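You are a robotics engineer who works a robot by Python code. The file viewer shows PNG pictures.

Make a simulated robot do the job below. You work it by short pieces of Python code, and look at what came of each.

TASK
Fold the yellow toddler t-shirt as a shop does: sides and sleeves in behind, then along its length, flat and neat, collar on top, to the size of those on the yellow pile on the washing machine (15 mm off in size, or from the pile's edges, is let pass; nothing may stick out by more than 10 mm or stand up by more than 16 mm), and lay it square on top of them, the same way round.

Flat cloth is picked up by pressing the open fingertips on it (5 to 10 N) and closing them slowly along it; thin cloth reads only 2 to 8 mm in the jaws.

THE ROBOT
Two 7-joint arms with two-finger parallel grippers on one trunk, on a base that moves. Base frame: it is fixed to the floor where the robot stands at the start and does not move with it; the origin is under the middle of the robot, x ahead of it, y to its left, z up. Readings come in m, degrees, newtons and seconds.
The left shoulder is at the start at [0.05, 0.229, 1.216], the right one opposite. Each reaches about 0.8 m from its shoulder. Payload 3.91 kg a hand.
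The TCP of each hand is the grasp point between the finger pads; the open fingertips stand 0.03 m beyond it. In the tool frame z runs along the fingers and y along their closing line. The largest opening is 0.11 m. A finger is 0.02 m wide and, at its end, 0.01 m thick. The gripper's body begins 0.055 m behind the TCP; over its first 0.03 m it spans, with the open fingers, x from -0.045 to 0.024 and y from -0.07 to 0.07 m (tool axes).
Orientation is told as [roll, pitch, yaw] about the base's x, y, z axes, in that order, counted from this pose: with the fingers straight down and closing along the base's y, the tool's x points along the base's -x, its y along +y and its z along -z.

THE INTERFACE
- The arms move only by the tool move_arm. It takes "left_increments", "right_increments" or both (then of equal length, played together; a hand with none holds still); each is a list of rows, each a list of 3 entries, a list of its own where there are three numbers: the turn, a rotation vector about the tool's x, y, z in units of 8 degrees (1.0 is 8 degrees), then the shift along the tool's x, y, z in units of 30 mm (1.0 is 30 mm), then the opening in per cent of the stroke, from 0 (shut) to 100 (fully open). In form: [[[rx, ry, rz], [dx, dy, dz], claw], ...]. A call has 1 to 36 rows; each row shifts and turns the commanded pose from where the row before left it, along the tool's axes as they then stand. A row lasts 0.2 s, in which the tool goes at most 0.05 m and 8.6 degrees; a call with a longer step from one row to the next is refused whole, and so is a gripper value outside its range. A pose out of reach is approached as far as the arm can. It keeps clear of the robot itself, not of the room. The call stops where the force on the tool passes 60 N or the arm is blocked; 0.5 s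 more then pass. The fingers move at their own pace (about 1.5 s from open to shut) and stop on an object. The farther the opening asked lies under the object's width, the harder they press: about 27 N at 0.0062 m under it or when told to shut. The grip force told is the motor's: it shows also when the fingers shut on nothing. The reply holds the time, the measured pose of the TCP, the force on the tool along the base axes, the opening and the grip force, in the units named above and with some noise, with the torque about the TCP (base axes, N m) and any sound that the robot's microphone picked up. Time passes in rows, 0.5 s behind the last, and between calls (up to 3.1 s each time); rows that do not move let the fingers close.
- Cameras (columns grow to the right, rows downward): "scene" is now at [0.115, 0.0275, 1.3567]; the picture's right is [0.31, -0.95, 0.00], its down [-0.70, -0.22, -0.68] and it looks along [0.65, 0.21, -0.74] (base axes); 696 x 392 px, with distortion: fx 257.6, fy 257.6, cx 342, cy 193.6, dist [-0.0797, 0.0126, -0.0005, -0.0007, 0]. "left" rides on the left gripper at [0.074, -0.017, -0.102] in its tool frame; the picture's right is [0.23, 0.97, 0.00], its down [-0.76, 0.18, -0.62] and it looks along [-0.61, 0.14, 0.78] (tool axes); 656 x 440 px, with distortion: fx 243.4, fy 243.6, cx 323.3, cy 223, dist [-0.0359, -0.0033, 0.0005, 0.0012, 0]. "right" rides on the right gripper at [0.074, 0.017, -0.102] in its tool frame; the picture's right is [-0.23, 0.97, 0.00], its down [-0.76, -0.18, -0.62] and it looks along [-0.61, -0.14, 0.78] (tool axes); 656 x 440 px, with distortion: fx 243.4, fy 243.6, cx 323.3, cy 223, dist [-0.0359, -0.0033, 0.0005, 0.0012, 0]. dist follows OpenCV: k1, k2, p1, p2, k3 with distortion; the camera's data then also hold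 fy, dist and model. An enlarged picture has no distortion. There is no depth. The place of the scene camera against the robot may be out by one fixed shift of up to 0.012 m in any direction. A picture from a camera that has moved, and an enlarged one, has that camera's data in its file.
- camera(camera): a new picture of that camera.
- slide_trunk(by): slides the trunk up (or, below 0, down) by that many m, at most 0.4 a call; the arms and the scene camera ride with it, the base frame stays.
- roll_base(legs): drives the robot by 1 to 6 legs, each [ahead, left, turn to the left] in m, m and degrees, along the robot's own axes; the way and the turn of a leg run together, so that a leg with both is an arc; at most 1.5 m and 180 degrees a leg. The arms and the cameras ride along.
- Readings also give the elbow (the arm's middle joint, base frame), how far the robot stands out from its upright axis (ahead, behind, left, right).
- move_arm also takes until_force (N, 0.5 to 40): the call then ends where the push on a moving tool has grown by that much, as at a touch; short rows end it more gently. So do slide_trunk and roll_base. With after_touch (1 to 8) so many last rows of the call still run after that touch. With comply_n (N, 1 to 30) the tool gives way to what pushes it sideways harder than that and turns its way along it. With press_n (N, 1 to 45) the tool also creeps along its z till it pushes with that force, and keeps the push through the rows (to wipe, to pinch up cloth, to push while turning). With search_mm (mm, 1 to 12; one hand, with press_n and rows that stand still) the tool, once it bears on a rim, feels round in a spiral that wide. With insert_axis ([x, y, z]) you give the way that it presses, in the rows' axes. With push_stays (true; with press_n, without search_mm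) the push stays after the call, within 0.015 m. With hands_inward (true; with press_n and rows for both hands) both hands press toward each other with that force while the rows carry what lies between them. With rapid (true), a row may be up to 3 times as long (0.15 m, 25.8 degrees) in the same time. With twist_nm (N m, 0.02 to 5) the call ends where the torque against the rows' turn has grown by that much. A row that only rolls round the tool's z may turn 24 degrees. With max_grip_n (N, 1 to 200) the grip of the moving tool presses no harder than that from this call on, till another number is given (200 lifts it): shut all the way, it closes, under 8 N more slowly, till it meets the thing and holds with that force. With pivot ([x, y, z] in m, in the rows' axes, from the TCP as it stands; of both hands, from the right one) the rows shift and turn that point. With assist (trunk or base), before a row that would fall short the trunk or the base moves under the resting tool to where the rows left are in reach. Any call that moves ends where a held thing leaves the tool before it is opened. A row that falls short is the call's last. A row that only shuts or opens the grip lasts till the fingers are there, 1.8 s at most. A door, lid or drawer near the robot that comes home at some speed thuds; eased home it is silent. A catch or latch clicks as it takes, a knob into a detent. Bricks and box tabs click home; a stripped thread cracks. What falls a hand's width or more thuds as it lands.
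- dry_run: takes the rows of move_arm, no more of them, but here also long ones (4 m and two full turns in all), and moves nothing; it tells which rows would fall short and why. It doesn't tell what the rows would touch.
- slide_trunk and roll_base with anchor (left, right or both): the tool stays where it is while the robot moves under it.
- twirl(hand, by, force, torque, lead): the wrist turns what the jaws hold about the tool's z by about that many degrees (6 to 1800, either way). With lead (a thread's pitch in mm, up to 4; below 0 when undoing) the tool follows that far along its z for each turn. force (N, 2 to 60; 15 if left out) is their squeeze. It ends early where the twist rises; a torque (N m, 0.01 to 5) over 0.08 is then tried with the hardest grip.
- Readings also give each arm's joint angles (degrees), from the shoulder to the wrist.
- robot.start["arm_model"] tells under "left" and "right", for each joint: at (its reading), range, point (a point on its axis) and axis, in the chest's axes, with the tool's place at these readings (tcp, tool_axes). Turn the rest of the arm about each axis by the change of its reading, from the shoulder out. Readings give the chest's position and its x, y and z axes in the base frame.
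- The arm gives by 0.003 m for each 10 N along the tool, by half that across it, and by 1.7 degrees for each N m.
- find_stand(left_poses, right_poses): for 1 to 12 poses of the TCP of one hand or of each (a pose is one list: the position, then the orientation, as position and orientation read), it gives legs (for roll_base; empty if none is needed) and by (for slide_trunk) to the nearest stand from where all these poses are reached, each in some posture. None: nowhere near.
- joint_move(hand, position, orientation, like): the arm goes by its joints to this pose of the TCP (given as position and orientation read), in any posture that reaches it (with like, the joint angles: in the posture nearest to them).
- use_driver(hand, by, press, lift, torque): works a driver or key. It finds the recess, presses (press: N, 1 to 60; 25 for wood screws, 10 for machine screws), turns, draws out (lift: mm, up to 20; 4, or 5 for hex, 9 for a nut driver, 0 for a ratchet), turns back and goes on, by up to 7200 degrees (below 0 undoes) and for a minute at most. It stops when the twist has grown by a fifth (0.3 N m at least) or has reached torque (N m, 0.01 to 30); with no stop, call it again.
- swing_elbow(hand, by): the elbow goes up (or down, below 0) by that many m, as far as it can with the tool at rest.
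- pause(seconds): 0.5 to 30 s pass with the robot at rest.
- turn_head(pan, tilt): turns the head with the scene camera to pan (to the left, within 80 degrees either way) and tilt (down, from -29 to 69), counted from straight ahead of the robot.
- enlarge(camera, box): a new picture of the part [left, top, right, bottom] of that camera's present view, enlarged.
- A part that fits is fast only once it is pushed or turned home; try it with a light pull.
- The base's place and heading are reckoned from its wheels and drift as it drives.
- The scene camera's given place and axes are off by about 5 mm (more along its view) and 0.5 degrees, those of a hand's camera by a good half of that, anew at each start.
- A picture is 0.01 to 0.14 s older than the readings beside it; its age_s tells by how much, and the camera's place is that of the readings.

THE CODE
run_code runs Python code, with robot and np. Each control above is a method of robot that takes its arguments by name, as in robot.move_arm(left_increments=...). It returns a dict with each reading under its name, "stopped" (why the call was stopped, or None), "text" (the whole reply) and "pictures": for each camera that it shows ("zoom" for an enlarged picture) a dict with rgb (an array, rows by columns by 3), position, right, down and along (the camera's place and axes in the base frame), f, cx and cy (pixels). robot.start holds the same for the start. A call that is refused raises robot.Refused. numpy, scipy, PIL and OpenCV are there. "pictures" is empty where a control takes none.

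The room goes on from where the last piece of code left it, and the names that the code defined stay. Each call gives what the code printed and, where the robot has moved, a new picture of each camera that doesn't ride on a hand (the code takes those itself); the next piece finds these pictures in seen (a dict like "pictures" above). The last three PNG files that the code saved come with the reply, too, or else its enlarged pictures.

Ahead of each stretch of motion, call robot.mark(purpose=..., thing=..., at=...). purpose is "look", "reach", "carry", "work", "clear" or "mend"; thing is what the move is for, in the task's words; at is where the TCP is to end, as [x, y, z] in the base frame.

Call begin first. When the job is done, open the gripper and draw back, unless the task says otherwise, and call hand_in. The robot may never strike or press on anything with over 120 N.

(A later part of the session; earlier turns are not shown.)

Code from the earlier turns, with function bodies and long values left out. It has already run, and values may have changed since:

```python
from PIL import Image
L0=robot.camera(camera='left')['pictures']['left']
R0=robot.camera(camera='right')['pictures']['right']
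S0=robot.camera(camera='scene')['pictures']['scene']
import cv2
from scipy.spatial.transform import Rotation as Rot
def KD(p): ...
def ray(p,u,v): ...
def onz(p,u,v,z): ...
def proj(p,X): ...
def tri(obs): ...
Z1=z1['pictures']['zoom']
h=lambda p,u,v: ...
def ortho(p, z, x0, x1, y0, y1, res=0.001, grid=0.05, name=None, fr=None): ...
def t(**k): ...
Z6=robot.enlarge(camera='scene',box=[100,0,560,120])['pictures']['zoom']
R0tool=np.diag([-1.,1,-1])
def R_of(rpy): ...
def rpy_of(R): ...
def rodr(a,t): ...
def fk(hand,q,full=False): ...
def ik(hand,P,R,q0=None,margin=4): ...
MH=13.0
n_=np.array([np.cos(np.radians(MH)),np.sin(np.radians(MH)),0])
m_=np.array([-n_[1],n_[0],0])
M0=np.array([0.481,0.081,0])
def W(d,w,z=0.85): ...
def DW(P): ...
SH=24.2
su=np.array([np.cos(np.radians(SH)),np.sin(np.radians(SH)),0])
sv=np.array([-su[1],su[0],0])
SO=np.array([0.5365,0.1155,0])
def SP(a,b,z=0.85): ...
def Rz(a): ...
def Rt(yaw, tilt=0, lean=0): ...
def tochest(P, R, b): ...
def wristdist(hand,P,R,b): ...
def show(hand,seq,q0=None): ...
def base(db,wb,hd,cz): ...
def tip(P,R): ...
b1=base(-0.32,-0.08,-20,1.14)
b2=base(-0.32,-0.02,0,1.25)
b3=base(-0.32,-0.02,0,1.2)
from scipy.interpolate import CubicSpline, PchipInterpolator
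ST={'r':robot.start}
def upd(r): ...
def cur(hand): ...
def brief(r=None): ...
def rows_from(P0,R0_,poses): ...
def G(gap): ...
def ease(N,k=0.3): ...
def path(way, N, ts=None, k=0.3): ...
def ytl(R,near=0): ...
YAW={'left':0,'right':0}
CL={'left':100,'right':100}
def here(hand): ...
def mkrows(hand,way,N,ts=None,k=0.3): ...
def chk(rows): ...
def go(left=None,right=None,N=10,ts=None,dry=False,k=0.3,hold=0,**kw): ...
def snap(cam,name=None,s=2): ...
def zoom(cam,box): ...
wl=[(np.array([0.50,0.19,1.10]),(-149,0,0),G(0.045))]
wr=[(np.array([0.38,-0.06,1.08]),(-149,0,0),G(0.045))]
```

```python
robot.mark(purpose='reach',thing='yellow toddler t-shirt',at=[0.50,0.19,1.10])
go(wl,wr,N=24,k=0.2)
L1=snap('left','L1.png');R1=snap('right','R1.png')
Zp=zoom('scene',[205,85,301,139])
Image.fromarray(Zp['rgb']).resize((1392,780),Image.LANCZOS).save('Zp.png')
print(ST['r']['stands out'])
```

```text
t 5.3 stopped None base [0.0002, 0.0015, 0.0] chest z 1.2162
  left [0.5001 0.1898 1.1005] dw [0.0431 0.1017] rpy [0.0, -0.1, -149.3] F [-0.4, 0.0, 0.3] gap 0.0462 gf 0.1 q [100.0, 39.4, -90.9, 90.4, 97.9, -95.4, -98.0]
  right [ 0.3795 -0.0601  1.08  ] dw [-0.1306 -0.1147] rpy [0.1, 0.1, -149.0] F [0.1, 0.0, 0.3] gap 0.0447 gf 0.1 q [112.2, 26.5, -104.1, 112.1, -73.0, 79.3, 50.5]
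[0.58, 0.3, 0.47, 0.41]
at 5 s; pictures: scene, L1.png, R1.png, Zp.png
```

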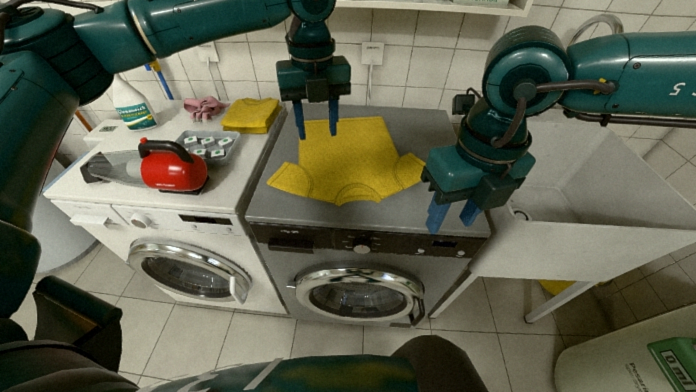

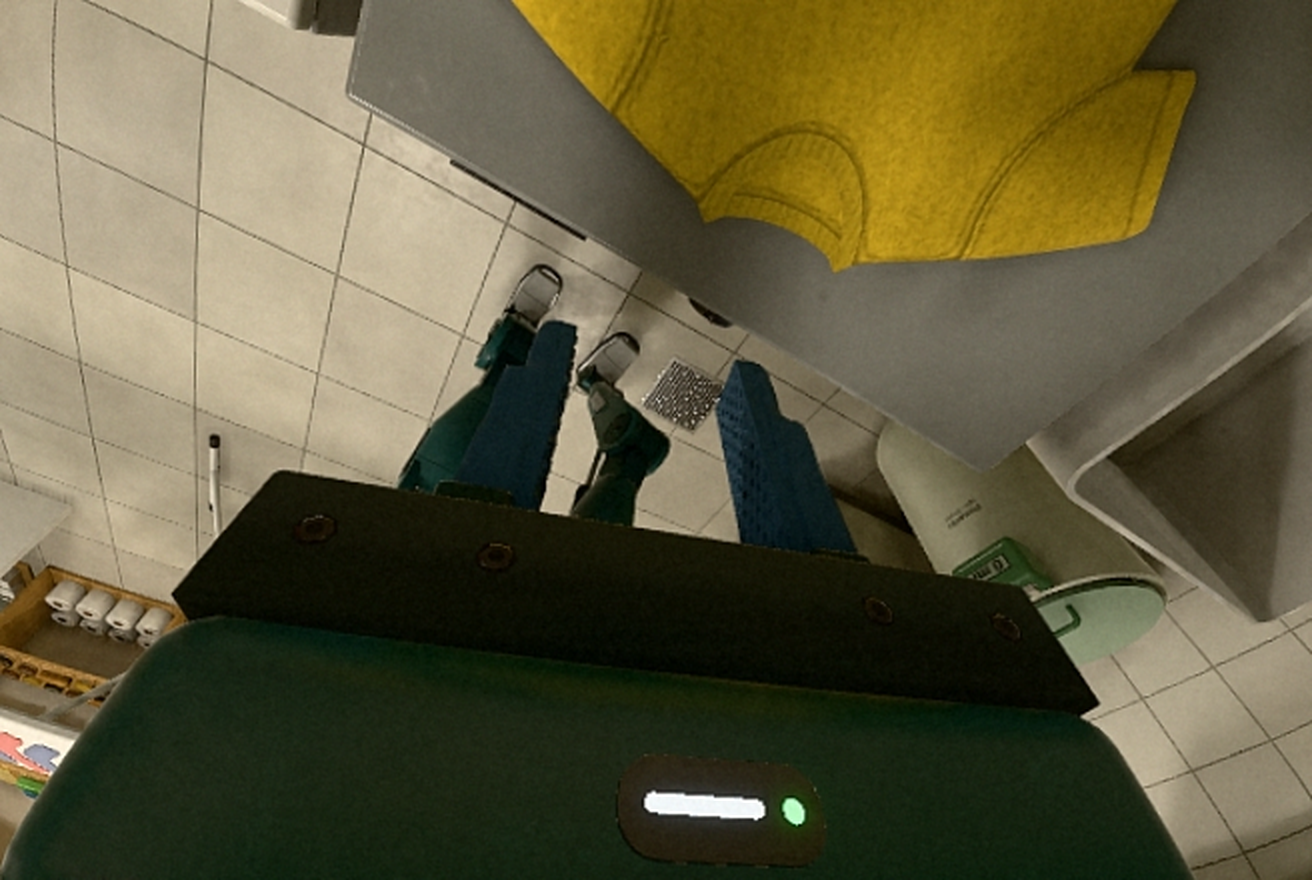

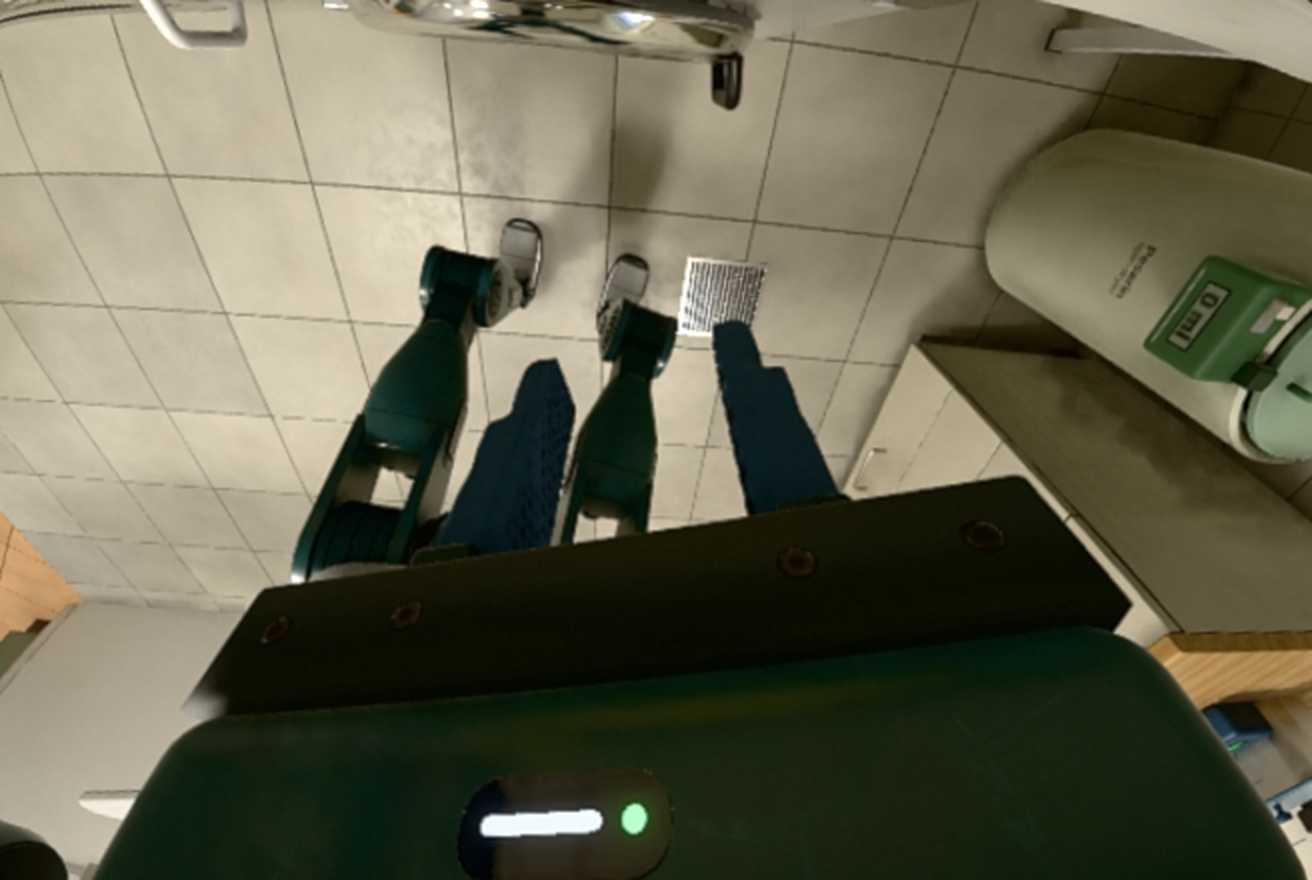

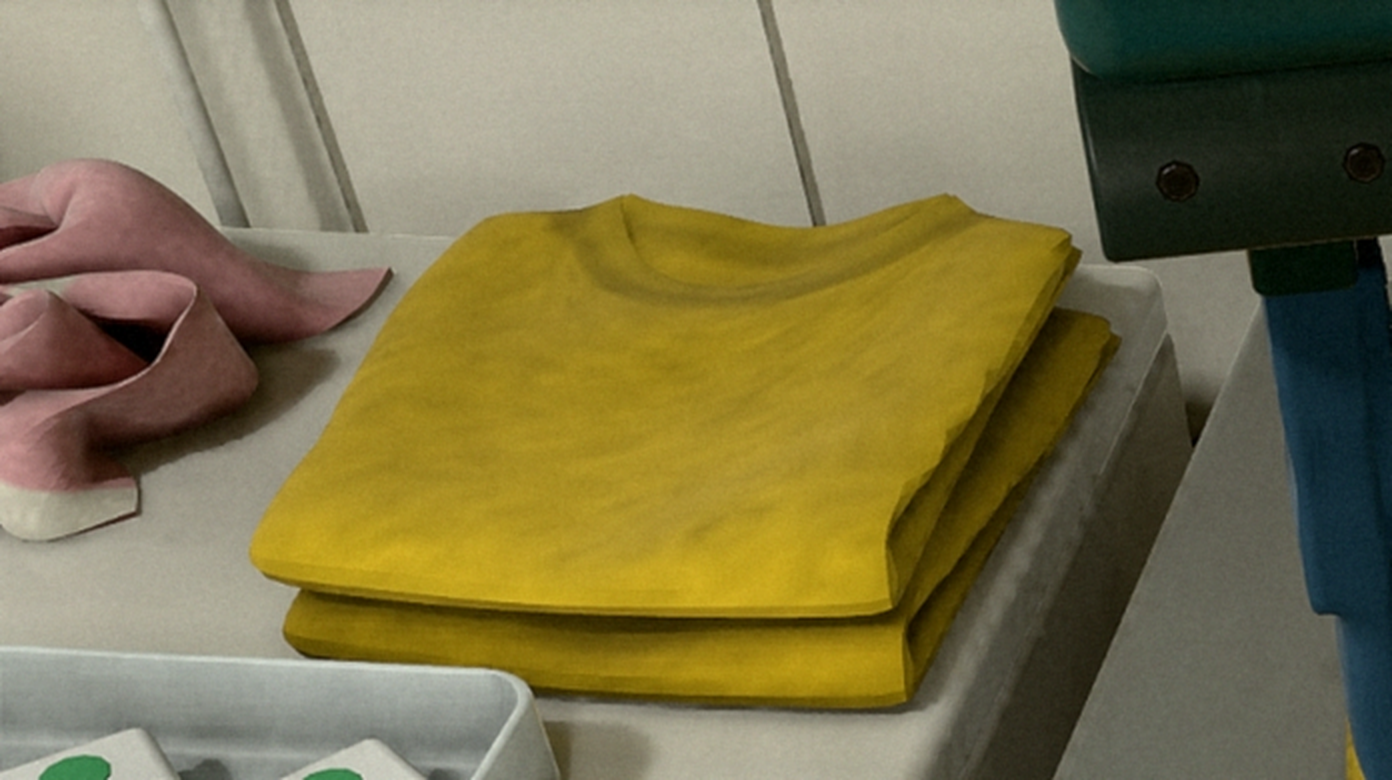

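```python
print('toe L',onz(*h(R1,522,220),0.02),'toe R',onz(*h(R1,632,255),0.02))
print('ankle',tri([h(R1,650,345),h(L1,645,445)]))
X,e=tri([h(R1,726,107),h(L0,400,70),h(R0,676,172)]);print('handle',X,DW(X),e)
X,e=tri([h(R1,200,47),h(L0,850,88)]);print('handle washer',X,DW(X),e)
print('collarL',tri([(Z1,312,361),h(L0,577,262),h(R0,1069,281),h(L1,706,221)]))
print('collarR',tri([(Z1,438,350),h(L0,470,285),h(R0,950,344),h(L1,836,271)]))
print('collarR L only',tri([h(L0,470,285),h(L1,836,271)]),tri([h(L0,577,262),h(L1,706,221)]))
print('armpitR',tri([(Z1,504,206),h(L1,1134,69)]))
ortho(L1,0.852,0.35,0.9,-0.3,0.5,name='o1.png');
for z in (0.85,0.86,0.87,0.88,0.89,0.90):
    print(z,[DW(onz(*h(Zp,u,v),z)).round(3) for u,v in((250,555),(888,560),(1070,233),(487,217),(628,195),(948,194))])
print('bottom',[DW(onz(*h(Zp,u,v),0.852)).round(3) for u,v in((300,657),(908,703))],[DW(onz(*h(Zp,u,v),0.862)).round(3) for u,v in((284,630),(906,660),(1118,338))])
```

```text
toe L [0.1055 0.1472 0.02  ] toe R [ 0.1064 -0.1111  0.02  ]
ankle (array([ 0.1294, -0.1506,  0.4834]), [0.0092, 0.0092])
handle [ 0.4423 -0.1444  0.4633] [-0.0884 -0.2109] [0.0055, 0.0064, 0.0085]
handle washer [0.3331 0.4353 0.5332] [-0.0644  0.3785] [0.0048, 0.0048]
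collarL (array([0.5182, 0.1579, 0.8519]), [0.0065, 0.0025, 0.0011, 0.0041])
collarR (array([0.5608, 0.0652, 0.8511]), [0.005, 0.0015, 0.0006, 0.0041])
collarR L only (array([0.5631, 0.0618, 0.8488]), [0.0013, 0.0013]) (array([0.5201, 0.1544, 0.8474]), [0.0008, 0.0008])
armpitR (array([0.7561, 0.0449, 0.8555]), [0.0041, 0.0041])
0.85 [array([0.408, 0.545]), array([0.42 , 0.375]), array([0.6  , 0.372]), array([0.595, 0.55 ]), array([0.612, 0.512]), array([0.621, 0.415])]
0.86 [array([0.393, 0.535]), array([0.404, 0.368]), array([0.581, 0.365]), array([0.576, 0.54 ]), array([0.593, 0.503]), array([0.602, 0.407])]
0.87 [array([0.377, 0.525]), array([0.389, 0.361]), array([0.562, 0.358]), array([0.557, 0.529]), array([0.574, 0.493]), array([0.582, 0.4  ])]
0.88 [array([0.362, 0.514]), array([0.373, 0.355]), array([0.543, 0.352]), array([0.538, 0.519]), array([0.554, 0.484]), array([0.562, 0.392])]
0.89 [array([0.347, 0.504]), array([0.358, 0.348]), array([0.524, 0.345]), array([0.519, 0.509]), array([0.535, 0.474]), array([0.543, 0.385])]
0.9 [array([0.331, 0.494]), array([0.342, 0.341]), array([0.504, 0.338]), array([0.5  , 0.499]), array([0.516, 0.465]), array([0.523, 0.377])]
bottom [array([0.36, 0.51]), array([0.353, 0.35 ])] [array([0.357, 0.51 ]), array([0.357, 0.349]), array([0.518, 0.335])]
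at 5 s; pictures: o1.png
```

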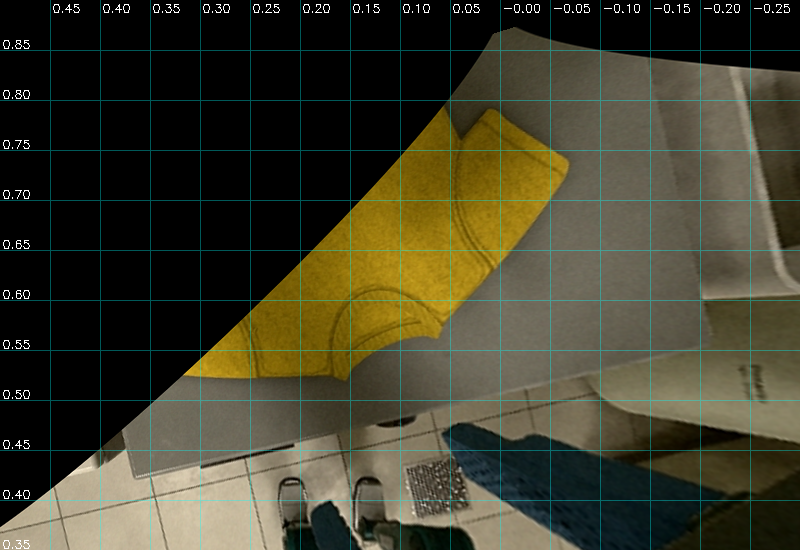

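```python
Za=zoom('right',[180,90,380,220]);Zb=zoom('left',[220,120,380,260])
for z in (0.42,0.48,0.54):
    print(z,'knee R',onz(*h(R1,625,300),z),onz(*h(R1,675,320),z),'knee L',onz(*h(R1,435,246),z),onz(*h(R1,495,260),z))
print('ring R1',[DW(onz(*h(R1,u,v),0.48)) for u,v in((400,30),(560,47),(700,60))])
print('ring L0',[DW(onz(*h(L0,u,v),0.48)) for u,v in((430,107),(560,97),(690,107))])
for db,hd,tl,a2 in((-0.32,-13,35,0.385),(-0.32,-20,30,0.385),(-0.31,-13,30,0.385),(-0.30,-13,30,0.385),(-0.33,-25,30,0.385),(-0.30,0,40,0.385)):
  for cz in(1.216,1.25):
    out=[]
    for wb in np.arange(-0.25,0.2,0.02):
        b=base(db,wb,hd,cz);RL=Rt(SH-180,-tl);RR=Rt(SH-180,0)
        a,c=wristdist('left',tip(SP(a2,-0.084),RL),RL,b),wristdist('right',tip(SP(0.045,-0.084),RR),RR,b)
        out.append((round(max(a,c),3),round(a,3),round(c,3),round(wb,2)))
    print(db,hd,tl,cz,[tuple(map(float,x)) for x in sorted(out)[:1]+[o for o in out if abs(o[3]+0.07)<0.005]])
```

```text
0.42 knee R [ 0.1531 -0.0956  0.42  ] [ 0.1456 -0.1844  0.42  ] knee L [0.1477 0.2055 0.42  ] [0.1537 0.1144 0.42  ]
0.48 knee R [ 0.1765 -0.091   0.48  ] [ 0.1696 -0.1728  0.48  ] knee L [0.1716 0.1864 0.48  ] [0.1771 0.1026 0.48  ]
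0.54 knee R [ 0.2    -0.0863  0.54  ] [ 0.1937 -0.1612  0.54  ] knee L [0.1954 0.1674 0.54  ] [0.2005 0.0907 0.54  ]
ring R1 [array([-0.0368,  0.1742]), array([-0.0413, -0.0069]), array([-0.0403, -0.1674])]
ring L0 [array([-0.0416, -0.1787]), array([-0.0518,  0.0034]), array([-0.0413,  0.1811])]
-0.32 -13 35 1.216 [(0.586, 0.585, 0.586, -0.17), (0.602, 0.602, 0.532, -0.07)]
-0.32 -13 35 1.25 [(0.596, 0.596, 0.595, -0.17), (0.613, 0.613, 0.542, -0.07)]
-0.32 -20 30 1.216 [(0.578, 0.578, 0.574, -0.11), (0.586, 0.586, 0.555, -0.07)]
-0.32 -20 30 1.25 [(0.589, 0.589, 0.584, -0.11), (0.597, 0.597, 0.565, -0.07)]
-0.31 -13 30 1.216 [(0.587, 0.587, 0.578, -0.17), (0.604, 0.604, 0.523, -0.07)]
-0.31 -13 30 1.25 [(0.598, 0.598, 0.588, -0.17), (0.614, 0.614, 0.534, -0.07)]
-0.3 -13 30 1.216 [(0.577, 0.577, 0.571, -0.17), (0.594, 0.594, 0.515, -0.07)]
-0.3 -13 30 1.25 [(0.588, 0.588, 0.58, -0.17), (0.605, 0.605, 0.526, -0.07)]
-0.33 -25 30 1.216 [(0.579, 0.577, 0.579, -0.07), (0.579, 0.577, 0.579, -0.07)]
-0.33 -25 30 1.25 [(0.589, 0.589, 0.589, -0.07), (0.589, 0.589, 0.589, -0.07)]
-0.3 0 40 1.216 [(0.601, 0.601, 0.556, -0.21), (0.625, 0.625, 0.47, -0.07)]
-0.3 0 40 1.25 [(0.613, 0.613, 0.566, -0.21), (0.636, 0.636, 0.481, -0.07)]
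at 5 s; pictures: 024_zoom.png, 025_zoom.png
```

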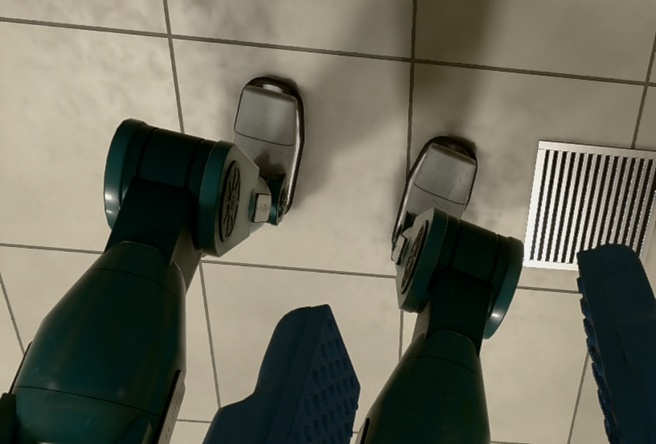

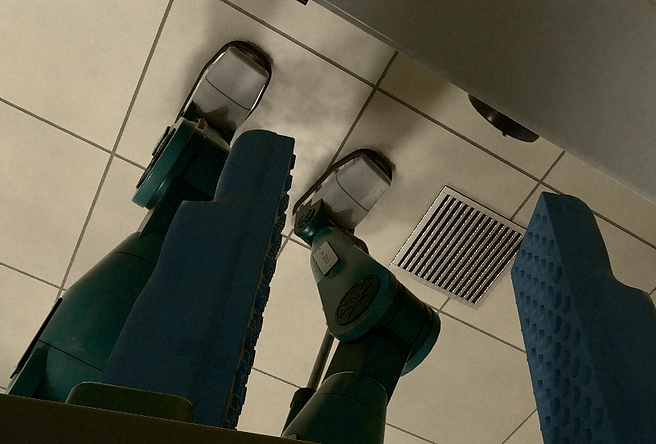

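```python
def bpose(): return np.array(ST['r']['robot x, y, heading'],float)
def leg_to(x,y,hd):
    b=bpose();dv=(Rz(-b[2])@np.array([x-b[0],y-b[1],0]))[:2];th=np.radians(hd-b[2])
    if abs(th)>1e-4:
        V=np.array([[np.sin(th),-(1-np.cos(th))],[1-np.cos(th),np.sin(th)]])/th;dv=np.linalg.solve(V,dv)
    return [float(dv[0]),float(dv[1]),float(hd-b[2])]
def drive(db,wb,hd,**kw):
    B=W(db,wb);b0=bpose();lg=leg_to(B[0],B[1],hd+MH);print('leg',lg)
    r=upd(robot.roll_base(legs=[lg],**kw));dh=bpose()[2]-b0[2]
    for k in YAW:
        if kw.get('anchor') not in(k,'both'): YAW[k]+=dh
    brief(r);print('base dw',DW(bpose()),'hd',bpose()[2]-MH,r['stands out']);return r
robot.mark(purpose='reach',thing='yellow toddler t-shirt',at=[0.71,0.03,1.10])
r=drive(-0.325,-0.09,-22)
print(r['text'][-300:])
L2=snap('left','L2.png',1.5);S2=snap('scene')
```

```text
leg [0.1903815367242724, -0.06665435427766443, -9.0]
t 13.0 stopped stopped in leg 1: the robot was blocked (base on something outside, ahead, 0.40 m up); the commanded pose is now the measured one base [0.136, -0.0556, -6.8] chest z 1.2162
  left [0.6571 0.0705 1.1007] dw [ 0.1692 -0.0498] rpy [0.0, -0.2, -156.0] F [-0.2, 0.1, 0.3] gap 0.0462 gf 0.0 q [100.0, 39.4, -90.9, 90.4, 97.9, -95.4, -98.0]
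  right [ 0.5084 -0.1639  1.0802] dw [-0.0284 -0.2448] rpy [0.0, 0.1, -155.6] F [0.2, -0.4, -0.2] gap 0.0447 gf 0.0 q [112.2, 26.5, -104.1, 112.0, -73.0, 79.4, 50.3]
base dw [-0.3669 -0.0555] hd -19.8 [0.58, 0.3, 0.47, 0.41]
 position: [0.1382, -0.0591, 1.2162]
chest axes: [[0.993, -0.1182, -0.0005], [0.1182, 0.993, 0.0004], [0.0004, -0.0005, 1.0]]
head pan, tilt: [17.8, 47.3]
stops so far: 1
stopped in leg 1: the robot was blocked (base on something outside, ahead, 0.40 m up); the commanded pose is now the measured one
at 13 s; pictures: scene, L2.png
```

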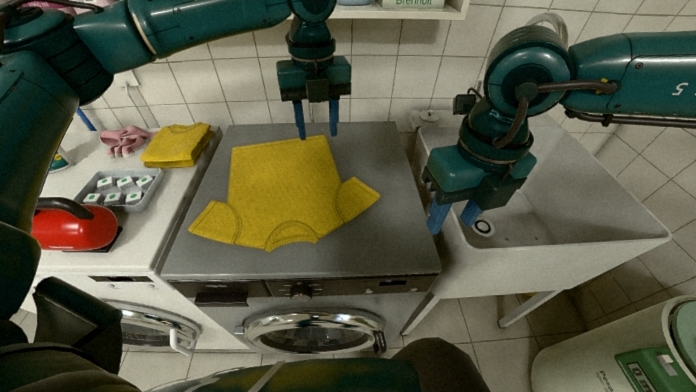

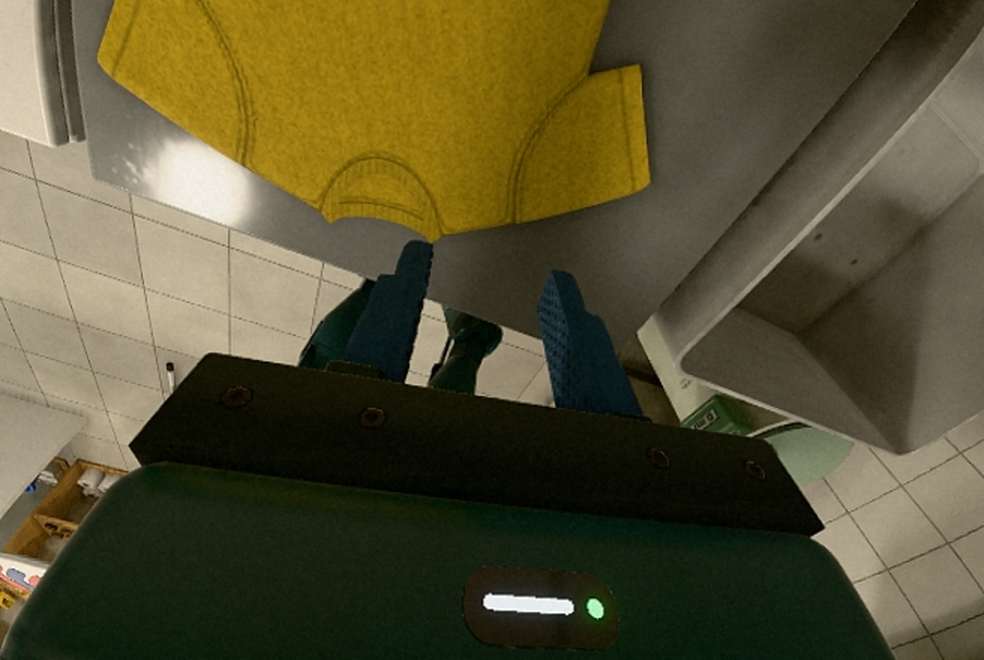

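```python
b0=bpose();print(DW(b0))
for hd in(-20,-25,-30,-35,-40):
  for tl in(25,35,42):
   o=[]
   for cz in(1.216,1.15,1.11):
    b=(0.138,-0.059,hd+MH,cz);RL=Rt(SH-180,-tl);RR=Rt(SH-180,0)
    o.append((cz,round(float(wristdist('left',tip(SP(0.38,-0.084),RL),RL,b)),3),round(float(wristdist('right',tip(SP(0.045,-0.084),RR),RR,b)),3)))
   print(hd,tl,o)
Zq=zoom('scene',[130,112,226,178])
Image.fromarray(Zq['rgb']).resize((1392,780),Image.LANCZOS).save('Zq.png')
Z7=zoom('scene',[150,110,450,290])
ortho(Z7,0.852,0.35,1.2,-0.3,0.8,name='o1.png');
ortho(L2,0.852,0.35,1.2,-0.3,0.8,name='o2.png');
```

```text
[-0.3669 -0.0555]
-20 25 [(1.216, 0.639, 0.59), (1.15, 0.625, 0.577), (1.11, 0.62, 0.573)]
-20 35 [(1.216, 0.616, 0.59), (1.15, 0.599, 0.577), (1.11, 0.593, 0.573)]
-20 42 [(1.216, 0.603, 0.59), (1.15, 0.585, 0.577), (1.11, 0.577, 0.573)]
-25 25 [(1.216, 0.621, 0.606), (1.15, 0.607, 0.594), (1.11, 0.601, 0.59)]
-25 35 [(1.216, 0.598, 0.606), (1.15, 0.581, 0.594), (1.11, 0.574, 0.59)]
-25 42 [(1.216, 0.585, 0.606), (1.15, 0.566, 0.594), (1.11, 0.558, 0.59)]
-30 25 [(1.216, 0.604, 0.622), (1.15, 0.589, 0.61), (1.11, 0.583, 0.606)]
-30 35 [(1.216, 0.58, 0.622), (1.15, 0.563, 0.61), (1.11, 0.555, 0.606)]
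-30 42 [(1.216, 0.568, 0.622), (1.15, 0.548, 0.61), (1.11, 0.539, 0.606)]
-35 25 [(1.216, 0.587, 0.637), (1.15, 0.572, 0.625), (1.11, 0.566, 0.621)]
-35 35 [(1.216, 0.564, 0.637), (1.15, 0.546, 0.625), (1.11, 0.538, 0.621)]
-35 42 [(1.216, 0.552, 0.637), (1.15, 0.531, 0.625), (1.11, 0.522, 0.621)]
-40 25 [(1.216, 0.572, 0.651), (1.15, 0.556, 0.639), (1.11, 0.551, 0.635)]
-40 35 [(1.216, 0.549, 0.651), (1.15, 0.53, 0.639), (1.11, 0.522, 0.635)]
-40 42 [(1.216, 0.537, 0.651), (1.15, 0.515, 0.639), (1.11, 0.506, 0.635)]
at 13 s; pictures: Zq.png, o1.png, o2.png
```

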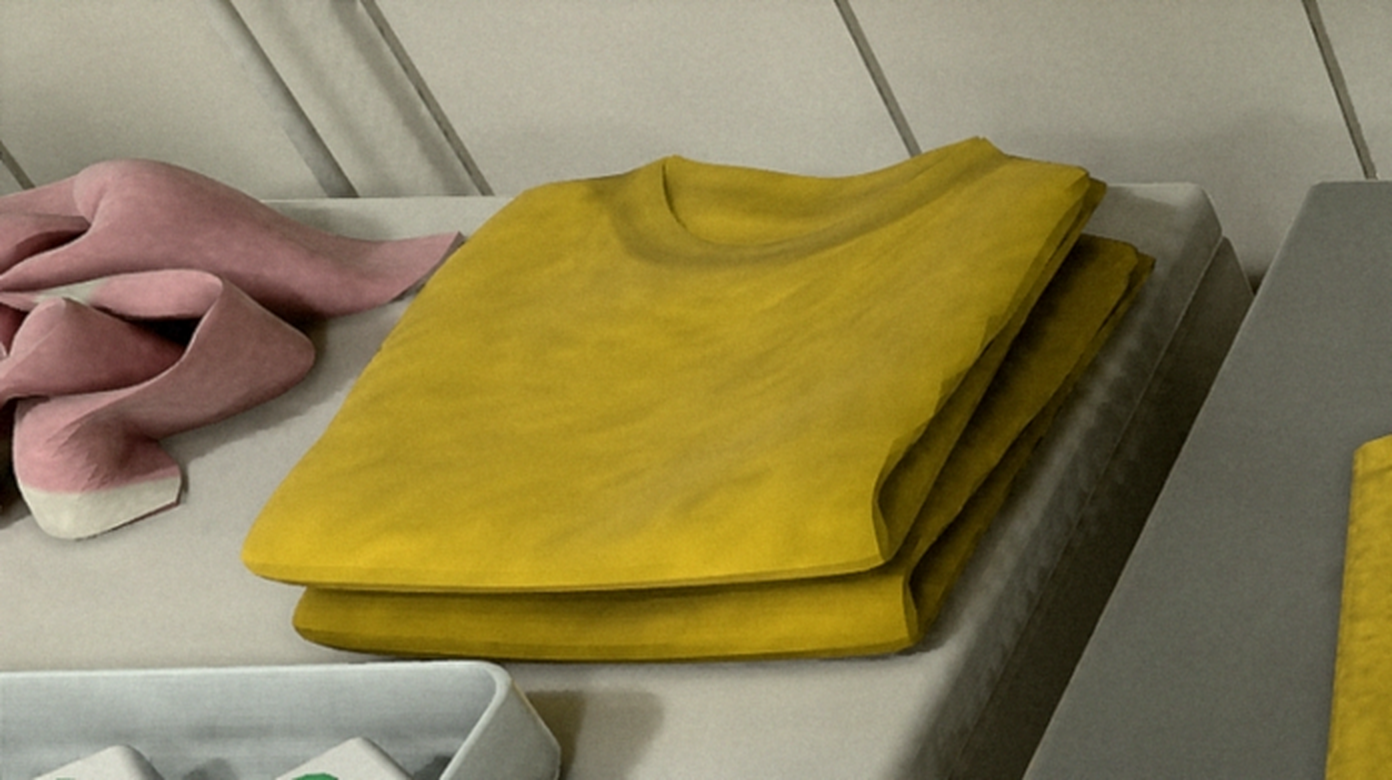

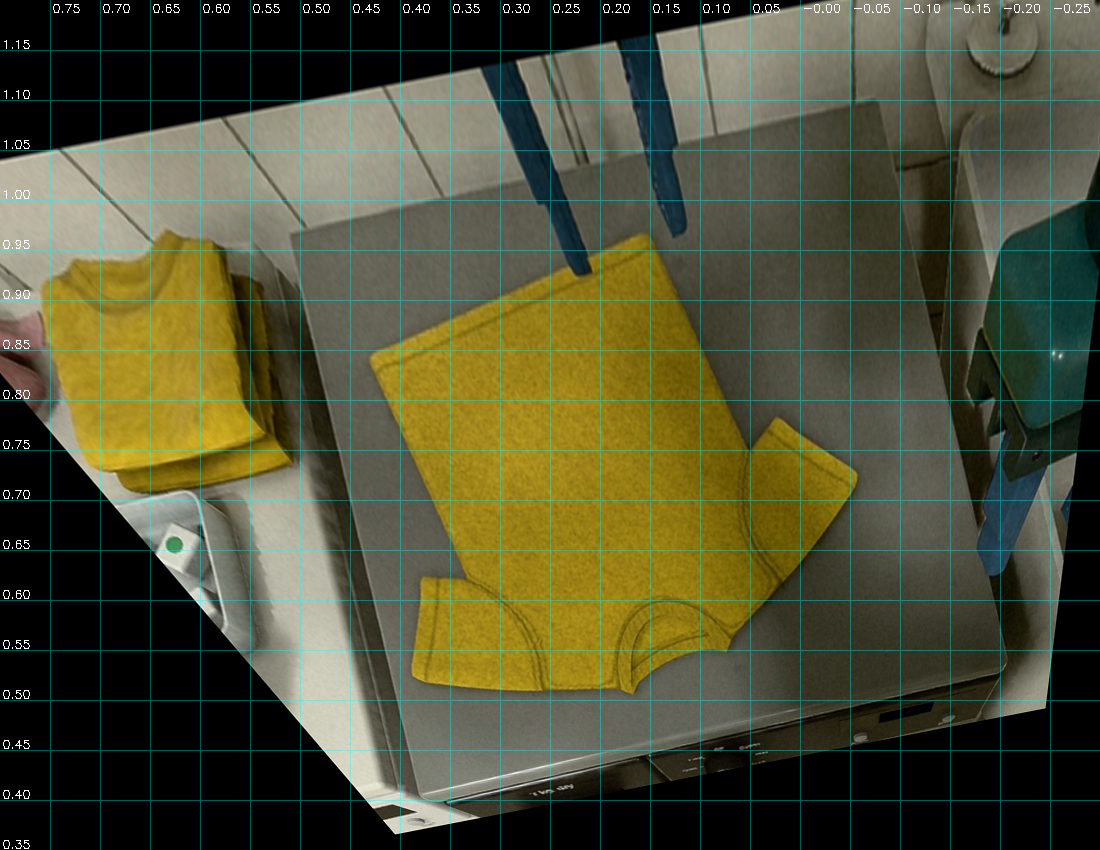

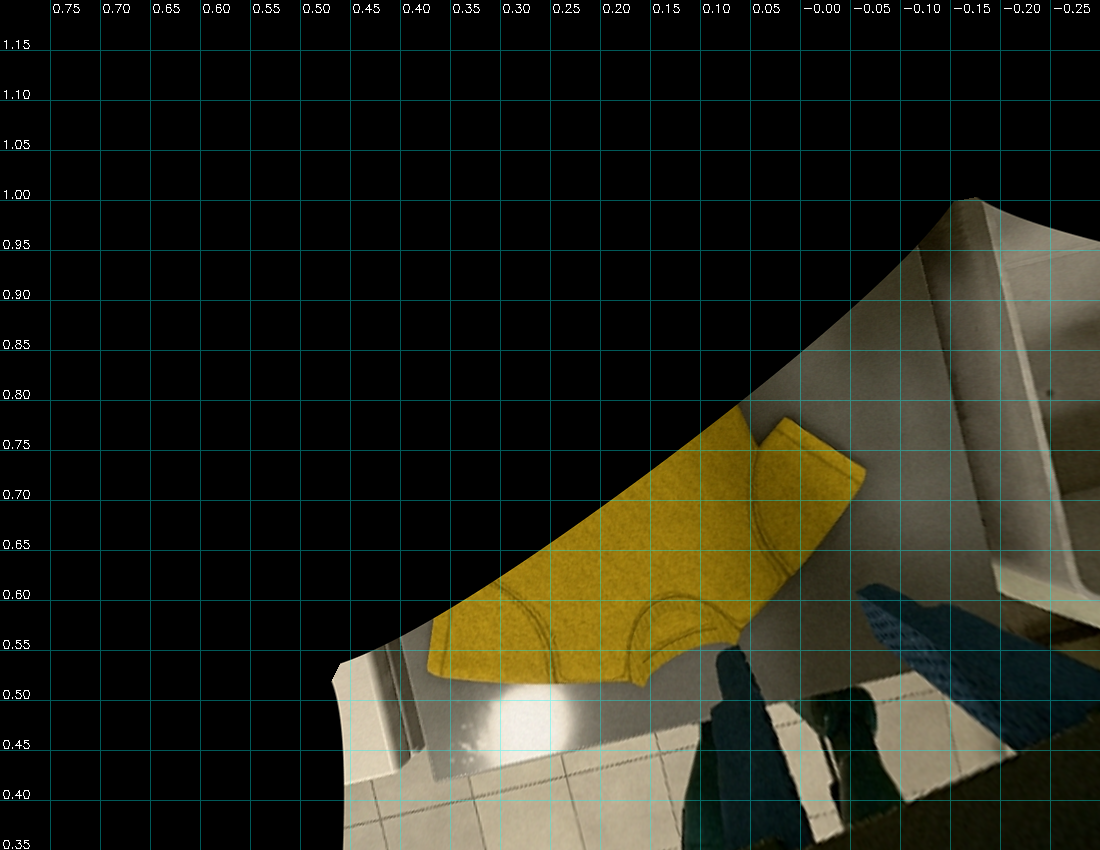

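```python
X,e=tri([(S0,527,16),(S2,463,19)]);print('shelf corner',X,DW(X),e)
for nm,a,b in(('nl',(250,555),(243,555)),('collarL',(628,195),(668,156)),('collarR',(948,194),(980,137)),('fr',(1070,233),(1088,172)),('nr',(890,610),(884,564)),('bnr',(908,703),(918,645))):
    Zq2=dict(Zq);Zq2['position']=Zq['position']+np.array([0.008,-0.002,0])
    X,e=tri([h(Zp,*a),h(Zq2,*b)]);print(nm,X,DW(X),e)
SO=np.array([0.5345,0.110,0])
TL=40
def corner(Pc,R):
    # TCP such that the lowest fingertip edge is at Pc
    sx=-np.sign(R[2,0]) if abs(R[2,0])>0.05 else 0
    return Pc-0.03*R[:,2]-0.01*sx*R[:,0]
oL=(SH-180,-TL,0);oR=(SH-180,0,0)
PL=corner(SP(0.385,-0.084),Rt(*oL));PR=corner(SP(0.042,-0.084),Rt(*oR))
print(PL,PR)
up=np.array([0,0,1.])
go([(PL,oL,G(.045))],[(PR,oR,G(.045))],N=16,dry=True)
```

```text
shelf corner [ 0.896  -0.1756  1.2299] [ 0.3466 -0.3434] [0.0012, 0.0012]
nl [0.7098 0.655  0.8874] [0.352  0.5078] [0.0008, 0.0008]
collarL [0.895  0.663  0.8909] [0.5343 0.474 ] [0.0006, 0.0006]
collarR [0.9241 0.5785 0.89  ] [0.5436 0.385 ] [0.0004, 0.0004]
fr [0.907  0.5306 0.8941] [0.5162 0.3423] [0.0003, 0.0003]
nr [0.746  0.4996 0.8797] [0.3524 0.3483] [0.0005, 0.0005]
bnr [0.7405 0.4971 0.8569] [0.3464 0.3471] [0.0005, 0.0005]
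[0.9095 0.1864 0.8794] [0.6072 0.0506 0.88  ]
{'left_increments': array([3.2075, 0.0283]), 'right_increments': array([0.0178, 0.0247])}
left hand would fall short: row 16 (row 16: the arm is stretched; short by 0.004 m and 0.0 degrees; the last pose is in reach with the trunk moved by -0.05 m; with assist the robot looks for a place from which the rows are in reach)
at 13 s; pictures: scene
```

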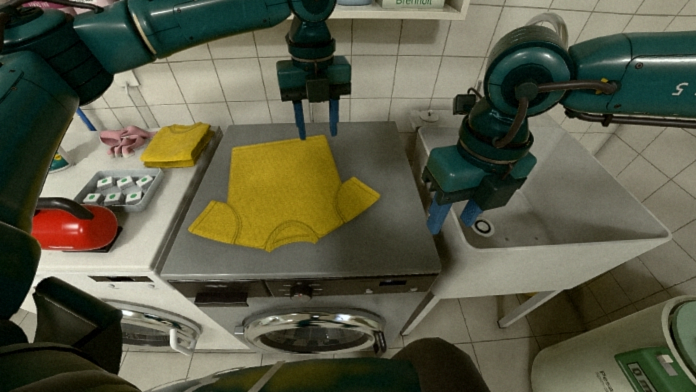

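```python
Z8=zoom('scene',[300,0,500,112])
Image.fromarray(np.vstack([cv2.resize(Z6['rgb'][:150,300:696],None,fx=3,fy=3,interpolation=cv2.INTER_CUBIC),cv2.resize(Z8['rgb'][:150,:],(1188,256),interpolation=cv2.INTER_CUBIC)])).save('a.png')
print(Z6['f'],Z6['cx'],Z6['cy'],Z8['f'],Z8['cx'],Z8['cy'])
```

```text
351.9 366.7 312.4 795.9 152.3 643.9
at 13 s; pictures: a.png
```

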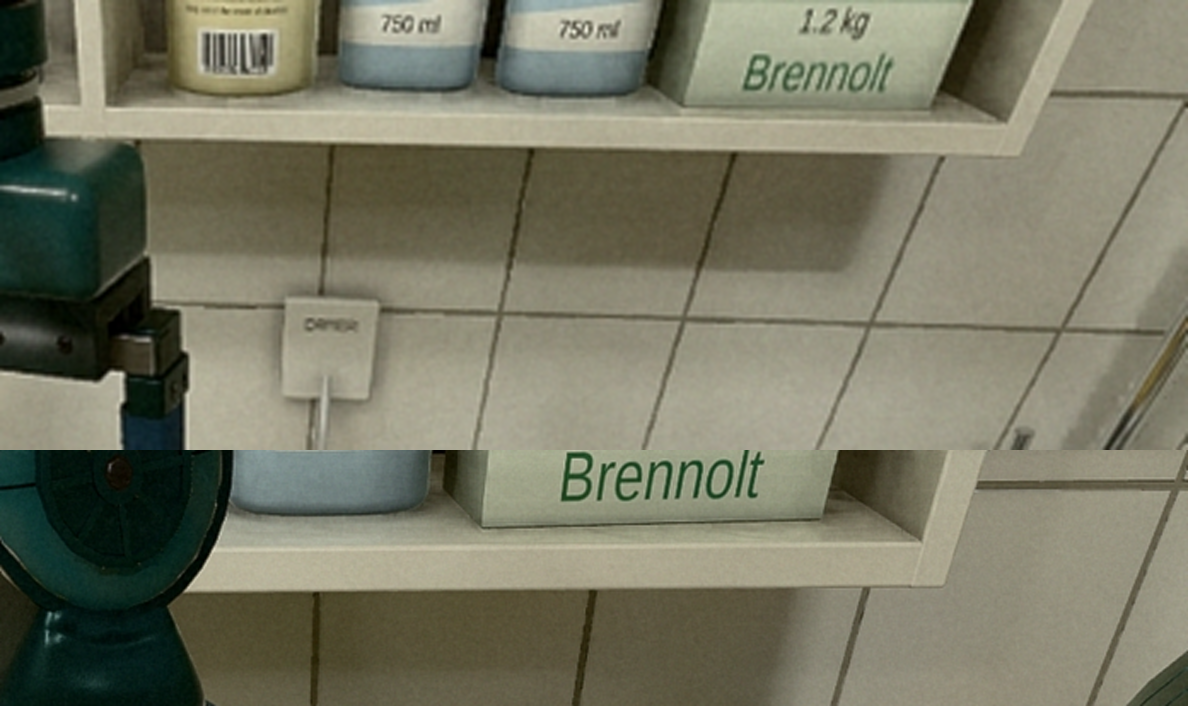

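```python
f6=lambda u,v:(Z6,300+(u-1)/3,(v-1)/3)
def f8(u,v,dx=0.008):
    q=dict(Z8);q['position']=Z8['position']+np.array([dx,-0.003,0]);return (q,u/1.707,(v-450)/1.707)
for dx in(0.004,0.008,0.012):
  for nm,a,b in(('corner',(1021,155),(945,584)),('box l',(686,107),(483,527)),('box r',(930,109),(820,518)),('tile',(1186,96),(1177,483))):
    X,e=tri([f6(*a),f8(*b,dx)]);print(dx,nm,X,DW(X),e)
```

```text
0.004 corner [ 0.9864 -0.2002  1.212 ] [ 0.4292 -0.3877] [0.0003, 0.0003]
0.004 box l [ 0.9652 -0.0066  1.2284] [ 0.452  -0.1943] [0.0001, 0.0001]
0.004 box r [ 1.0104 -0.1469  1.2279] [ 0.4645 -0.3411] [0.0003, 0.0003]
0.004 tile [ 1.2792 -0.3656  1.2042] [ 0.6773 -0.6147] [0.0005, 0.0005]
0.008 corner [ 0.9827 -0.1989  1.2131] [ 0.4259 -0.3855] [0.0002, 0.0002]
0.008 box l [ 0.9694 -0.0067  1.2281] [ 0.4561 -0.1953] [0.0002, 0.0002]
0.008 box r [ 1.0075 -0.1462  1.2286] [ 0.4619 -0.3398] [0.0007, 0.0007]
0.008 tile [ 1.2615 -0.3592  1.207 ] [ 0.6614 -0.6045] [0.0001, 0.0001]
0.012 corner [ 0.9789 -0.1975  1.2142] [ 0.4225 -0.3834] [0.0008, 0.0008]
0.012 box l [ 0.9736 -0.0068  1.2278] [ 0.4602 -0.1963] [0.0005, 0.0005]
0.012 box r [ 1.0047 -0.1454  1.2294] [ 0.4593 -0.3384] [0.0011, 0.0011]
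0.012 tile [ 1.2437 -0.3528  1.2098] [ 0.6456 -0.5942] [0.0007, 0.0007]
at 13 s; pictures: none, as the robot has not moved
```

```python
robot.mark(purpose='reach',thing='yellow toddler t-shirt',at=PL.tolist())
upd(robot.slide_trunk(by=-0.05));brief()
go([(PL+0.035*up,oL,G(.045))],[(PR+0.035*up,oR,G(.045))],N=14)
L3=snap('left','L3.png',1.5);R3=snap('right','R3.png',1.5)
fr=(SO,su,sv)
a=ortho(L3,0.852,-0.05,0.5,-0.3,0.3,fr=fr,name='o1.png');b=ortho(R3,0.852,-0.05,0.5,-0.3,0.3,fr=fr,name='o2.png')
Image.fromarray(np.hstack([np.array(Image.open('o1.png')),np.array(Image.open('o2.png'))])).save('o3.png')
Image.fromarray(np.hstack([L3['rgb'],R3['rgb']])).save('hands.png')
import os
for f in('L3.png','R3.png','o1.png','o2.png'): os.remove(f)
```

```text
t 14.1 stopped None base [0.1362, -0.0552, -6.8] chest z 1.167
  left [0.6566 0.0715 1.0517] dw [ 0.169  -0.0488] rpy [0.0, -0.1, -156.0] F [-0.1, -0.1, 0.2] gap 0.0462 gf 0.0 q [100.0, 39.5, -90.8, 90.5, 97.9, -95.5, -97.9]
  right [ 0.5081 -0.1628  1.0309] dw [-0.0284 -0.2436] rpy [0.1, 0.1, -155.6] F [0.8, -0.1, 0.3] gap 0.0447 gf 0.1 q [112.0, 26.5, -103.9, 112.1, -73.1, 79.5, 50.5]
t 17.6 stopped None base [0.1362, -0.0552, -6.8] chest z 1.1648
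  left [0.909  0.1858 0.913 ] dw [0.4406 0.0058] rpy [0.0, 40.0, -155.8] F [-0.2, 0.0, 0.4] gap 0.0462 gf 0.1 q [82.7, 21.2, -100.3, 35.5, 61.3, -52.1, -118.9]
  right [0.6078 0.0507 0.9148] dw [ 0.1167 -0.058 ] rpy [-0.1, -0.2, -155.8] F [0.6, 0.2, -0.1] gap 0.0447 gf 0.0 q [91.6, -20.0, -107.0, 51.5, -77.5, 77.4, 38.8]
at 18 s; pictures: scene, o3.png, hands.png
```

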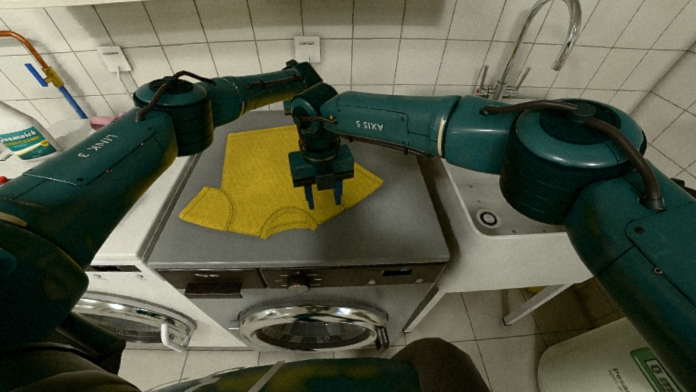

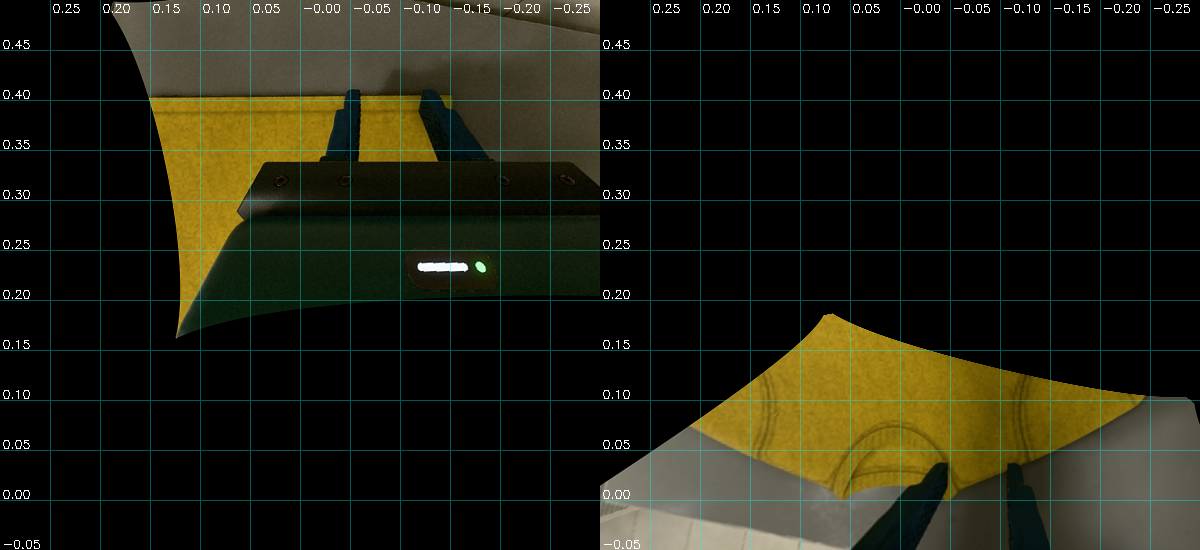

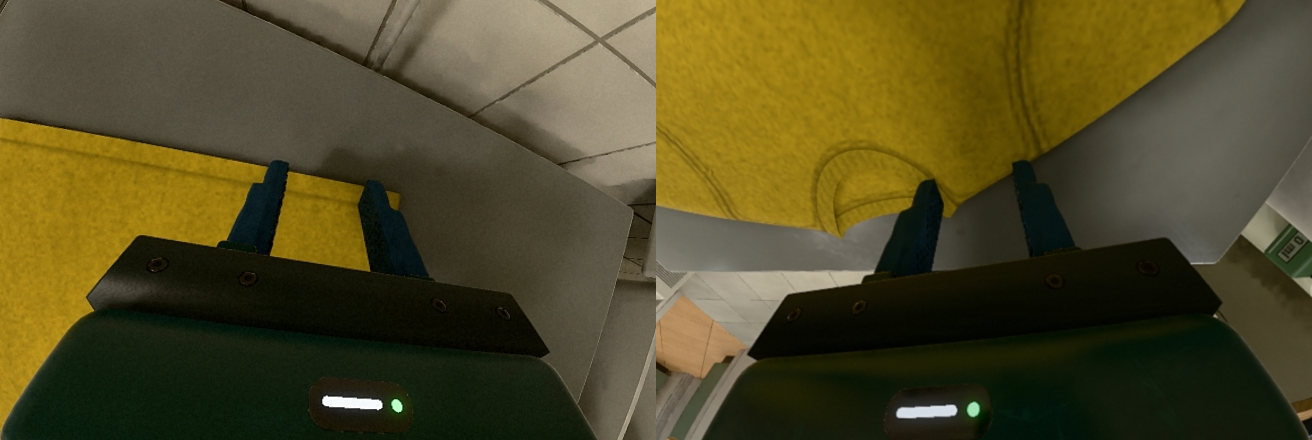

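```python
PL=corner(SP(0.380,-0.082),Rt(*oL));PR=corner(SP(0.043,-0.079),Rt(*oR))
robot.mark(purpose='reach',thing='yellow toddler t-shirt',at=PL.tolist())
r=go([(PL+0.012*up,oL,G(.045)),(PL-0.006*up,oL,G(.045))],[(PR+0.012*up,oR,G(.045)),(PR-0.006*up,oR,G(.045))],N=10,until_force=2.5)
print(r['text'][-400:])
```

```text
t 19.8 stopped stopped in row 8 (right hand): the force on the tool changed by as much as was asked; the commanded pose now lies on the row's line, as far along as the tool got base [0.1362, -0.0552, -6.8] chest z 1.1646
  left [0.9047 0.1864 0.8865] dw [0.4366 0.0074] rpy [0.1, 40.1, -155.7] F [0.1, 0.0, 0.5] gap 0.0433 gf 0.1 q [80.0, 20.7, -100.2, 34.6, 59.6, -49.9, -117.2]
  right [0.6059 0.0557 0.8868] dw [ 0.116  -0.0527] rpy [0.0, 0.3, -155.9] F [0.3, 0.2, 1.3] gap 0.0447 gf 0.0 q [88.3, -21.5, -109.0, 49.4, -79.2, 74.9, 38.8]
ng: [0.1362, -0.0552, -6.8]
stands out: [0.77, 0.3, 0.38, 0.3]
chest position: [0.1378, -0.0586, 1.1646]
chest axes: [[0.993, -0.1179, 0.0004], [0.1179, 0.993, 0.0002], [-0.0004, -0.0002, 1.0]]
head pan, tilt: [17.8, 47.3]
stops so far: 1
stopped in row 8 (right hand): the force on the tool changed by as much as was asked; the commanded pose now lies on the row's line, as far along as the tool got
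at 20 s; pictures: scene
```

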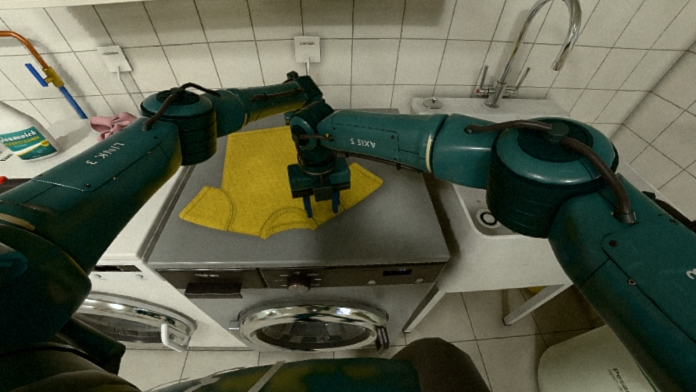

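```python
def still(g): return [[0,0,0],[0,0,0],float(g)]
def pinch(hands,f=7,pre=7,n=12,post=3,**kw):
    a={}
    for hd in hands:
        g0=G(ST['r'][hd+'_finger_gap'])
        a[hd+'_increments']=[still(CL[hd])]*pre+[still(g0*(1-(i+1)/n)) for i in range(n)]+[still(0)]*post
    r=upd(robot.move_arm(**a,press_n=f,**kw))
    for hd in hands: CL[hd]=0
    brief(r);return r
def hands(name='hands.png'):
    l=snap('left');r=snap('right');Image.fromarray(np.hstack([l['rgb'],r['rgb']])).save(name);return l,r
robot.mark(purpose='work',thing='yellow toddler t-shirt',at=PL.tolist())
r=pinch(['left','right']);print(r['text'][-500:])
L4,R4=hands()
zl=zoom('left',[230,110,430,260]);zr=zoom('right',[230,110,430,260])
```

```text
t 26.8 stopped None base [0.1362, -0.0552, -6.8] chest z 1.1649
  left [0.9089 0.1862 0.885 ] dw [0.4406 0.0062] rpy [0.3, 40.4, -155.6] F [-0.7, -1.5, 8.6] gap 0.0032 gf 27.3 q [79.1, 18.9, -99.1, 30.5, 60.1, -48.6, -119.6]
  right [0.6052 0.0551 0.8862] dw [ 0.1152 -0.0532] rpy [-0.1, 0.7, -155.8] F [1.7, 0.5, 5.3] gap 0.0039 gf 27.4 q [88.3, -21.1, -109.0, 50.1, -79.5, 74.4, 39.2]
 -109.0, 50.1, -79.5, 74.4, 39.2]
right_elbow: [0.4558, -0.1961, 1.15]
left joints allow a turn about the tool's z of: [50.0, -300.0]
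right joints allow a turn about the tool's z of: [130.0, -210.0]
trunk travel left (down, up): [-0.385, 0.118]
robot x, y, heading: [0.1362, -0.0552, -6.8]
stands out: [0.76, 0.3, 0.37, 0.3]
chest position: [0.1367, -0.0588, 1.1649]
chest axes: [[0.993, -0.1179, 0.0014], [0.1179, 0.993, 0.0007], [-0.0015, -0.0005, 1.0]]
head pan, tilt: [17.8, 47.3]
stops so far: 1
at 27 s; pictures: scene, hands.png
```

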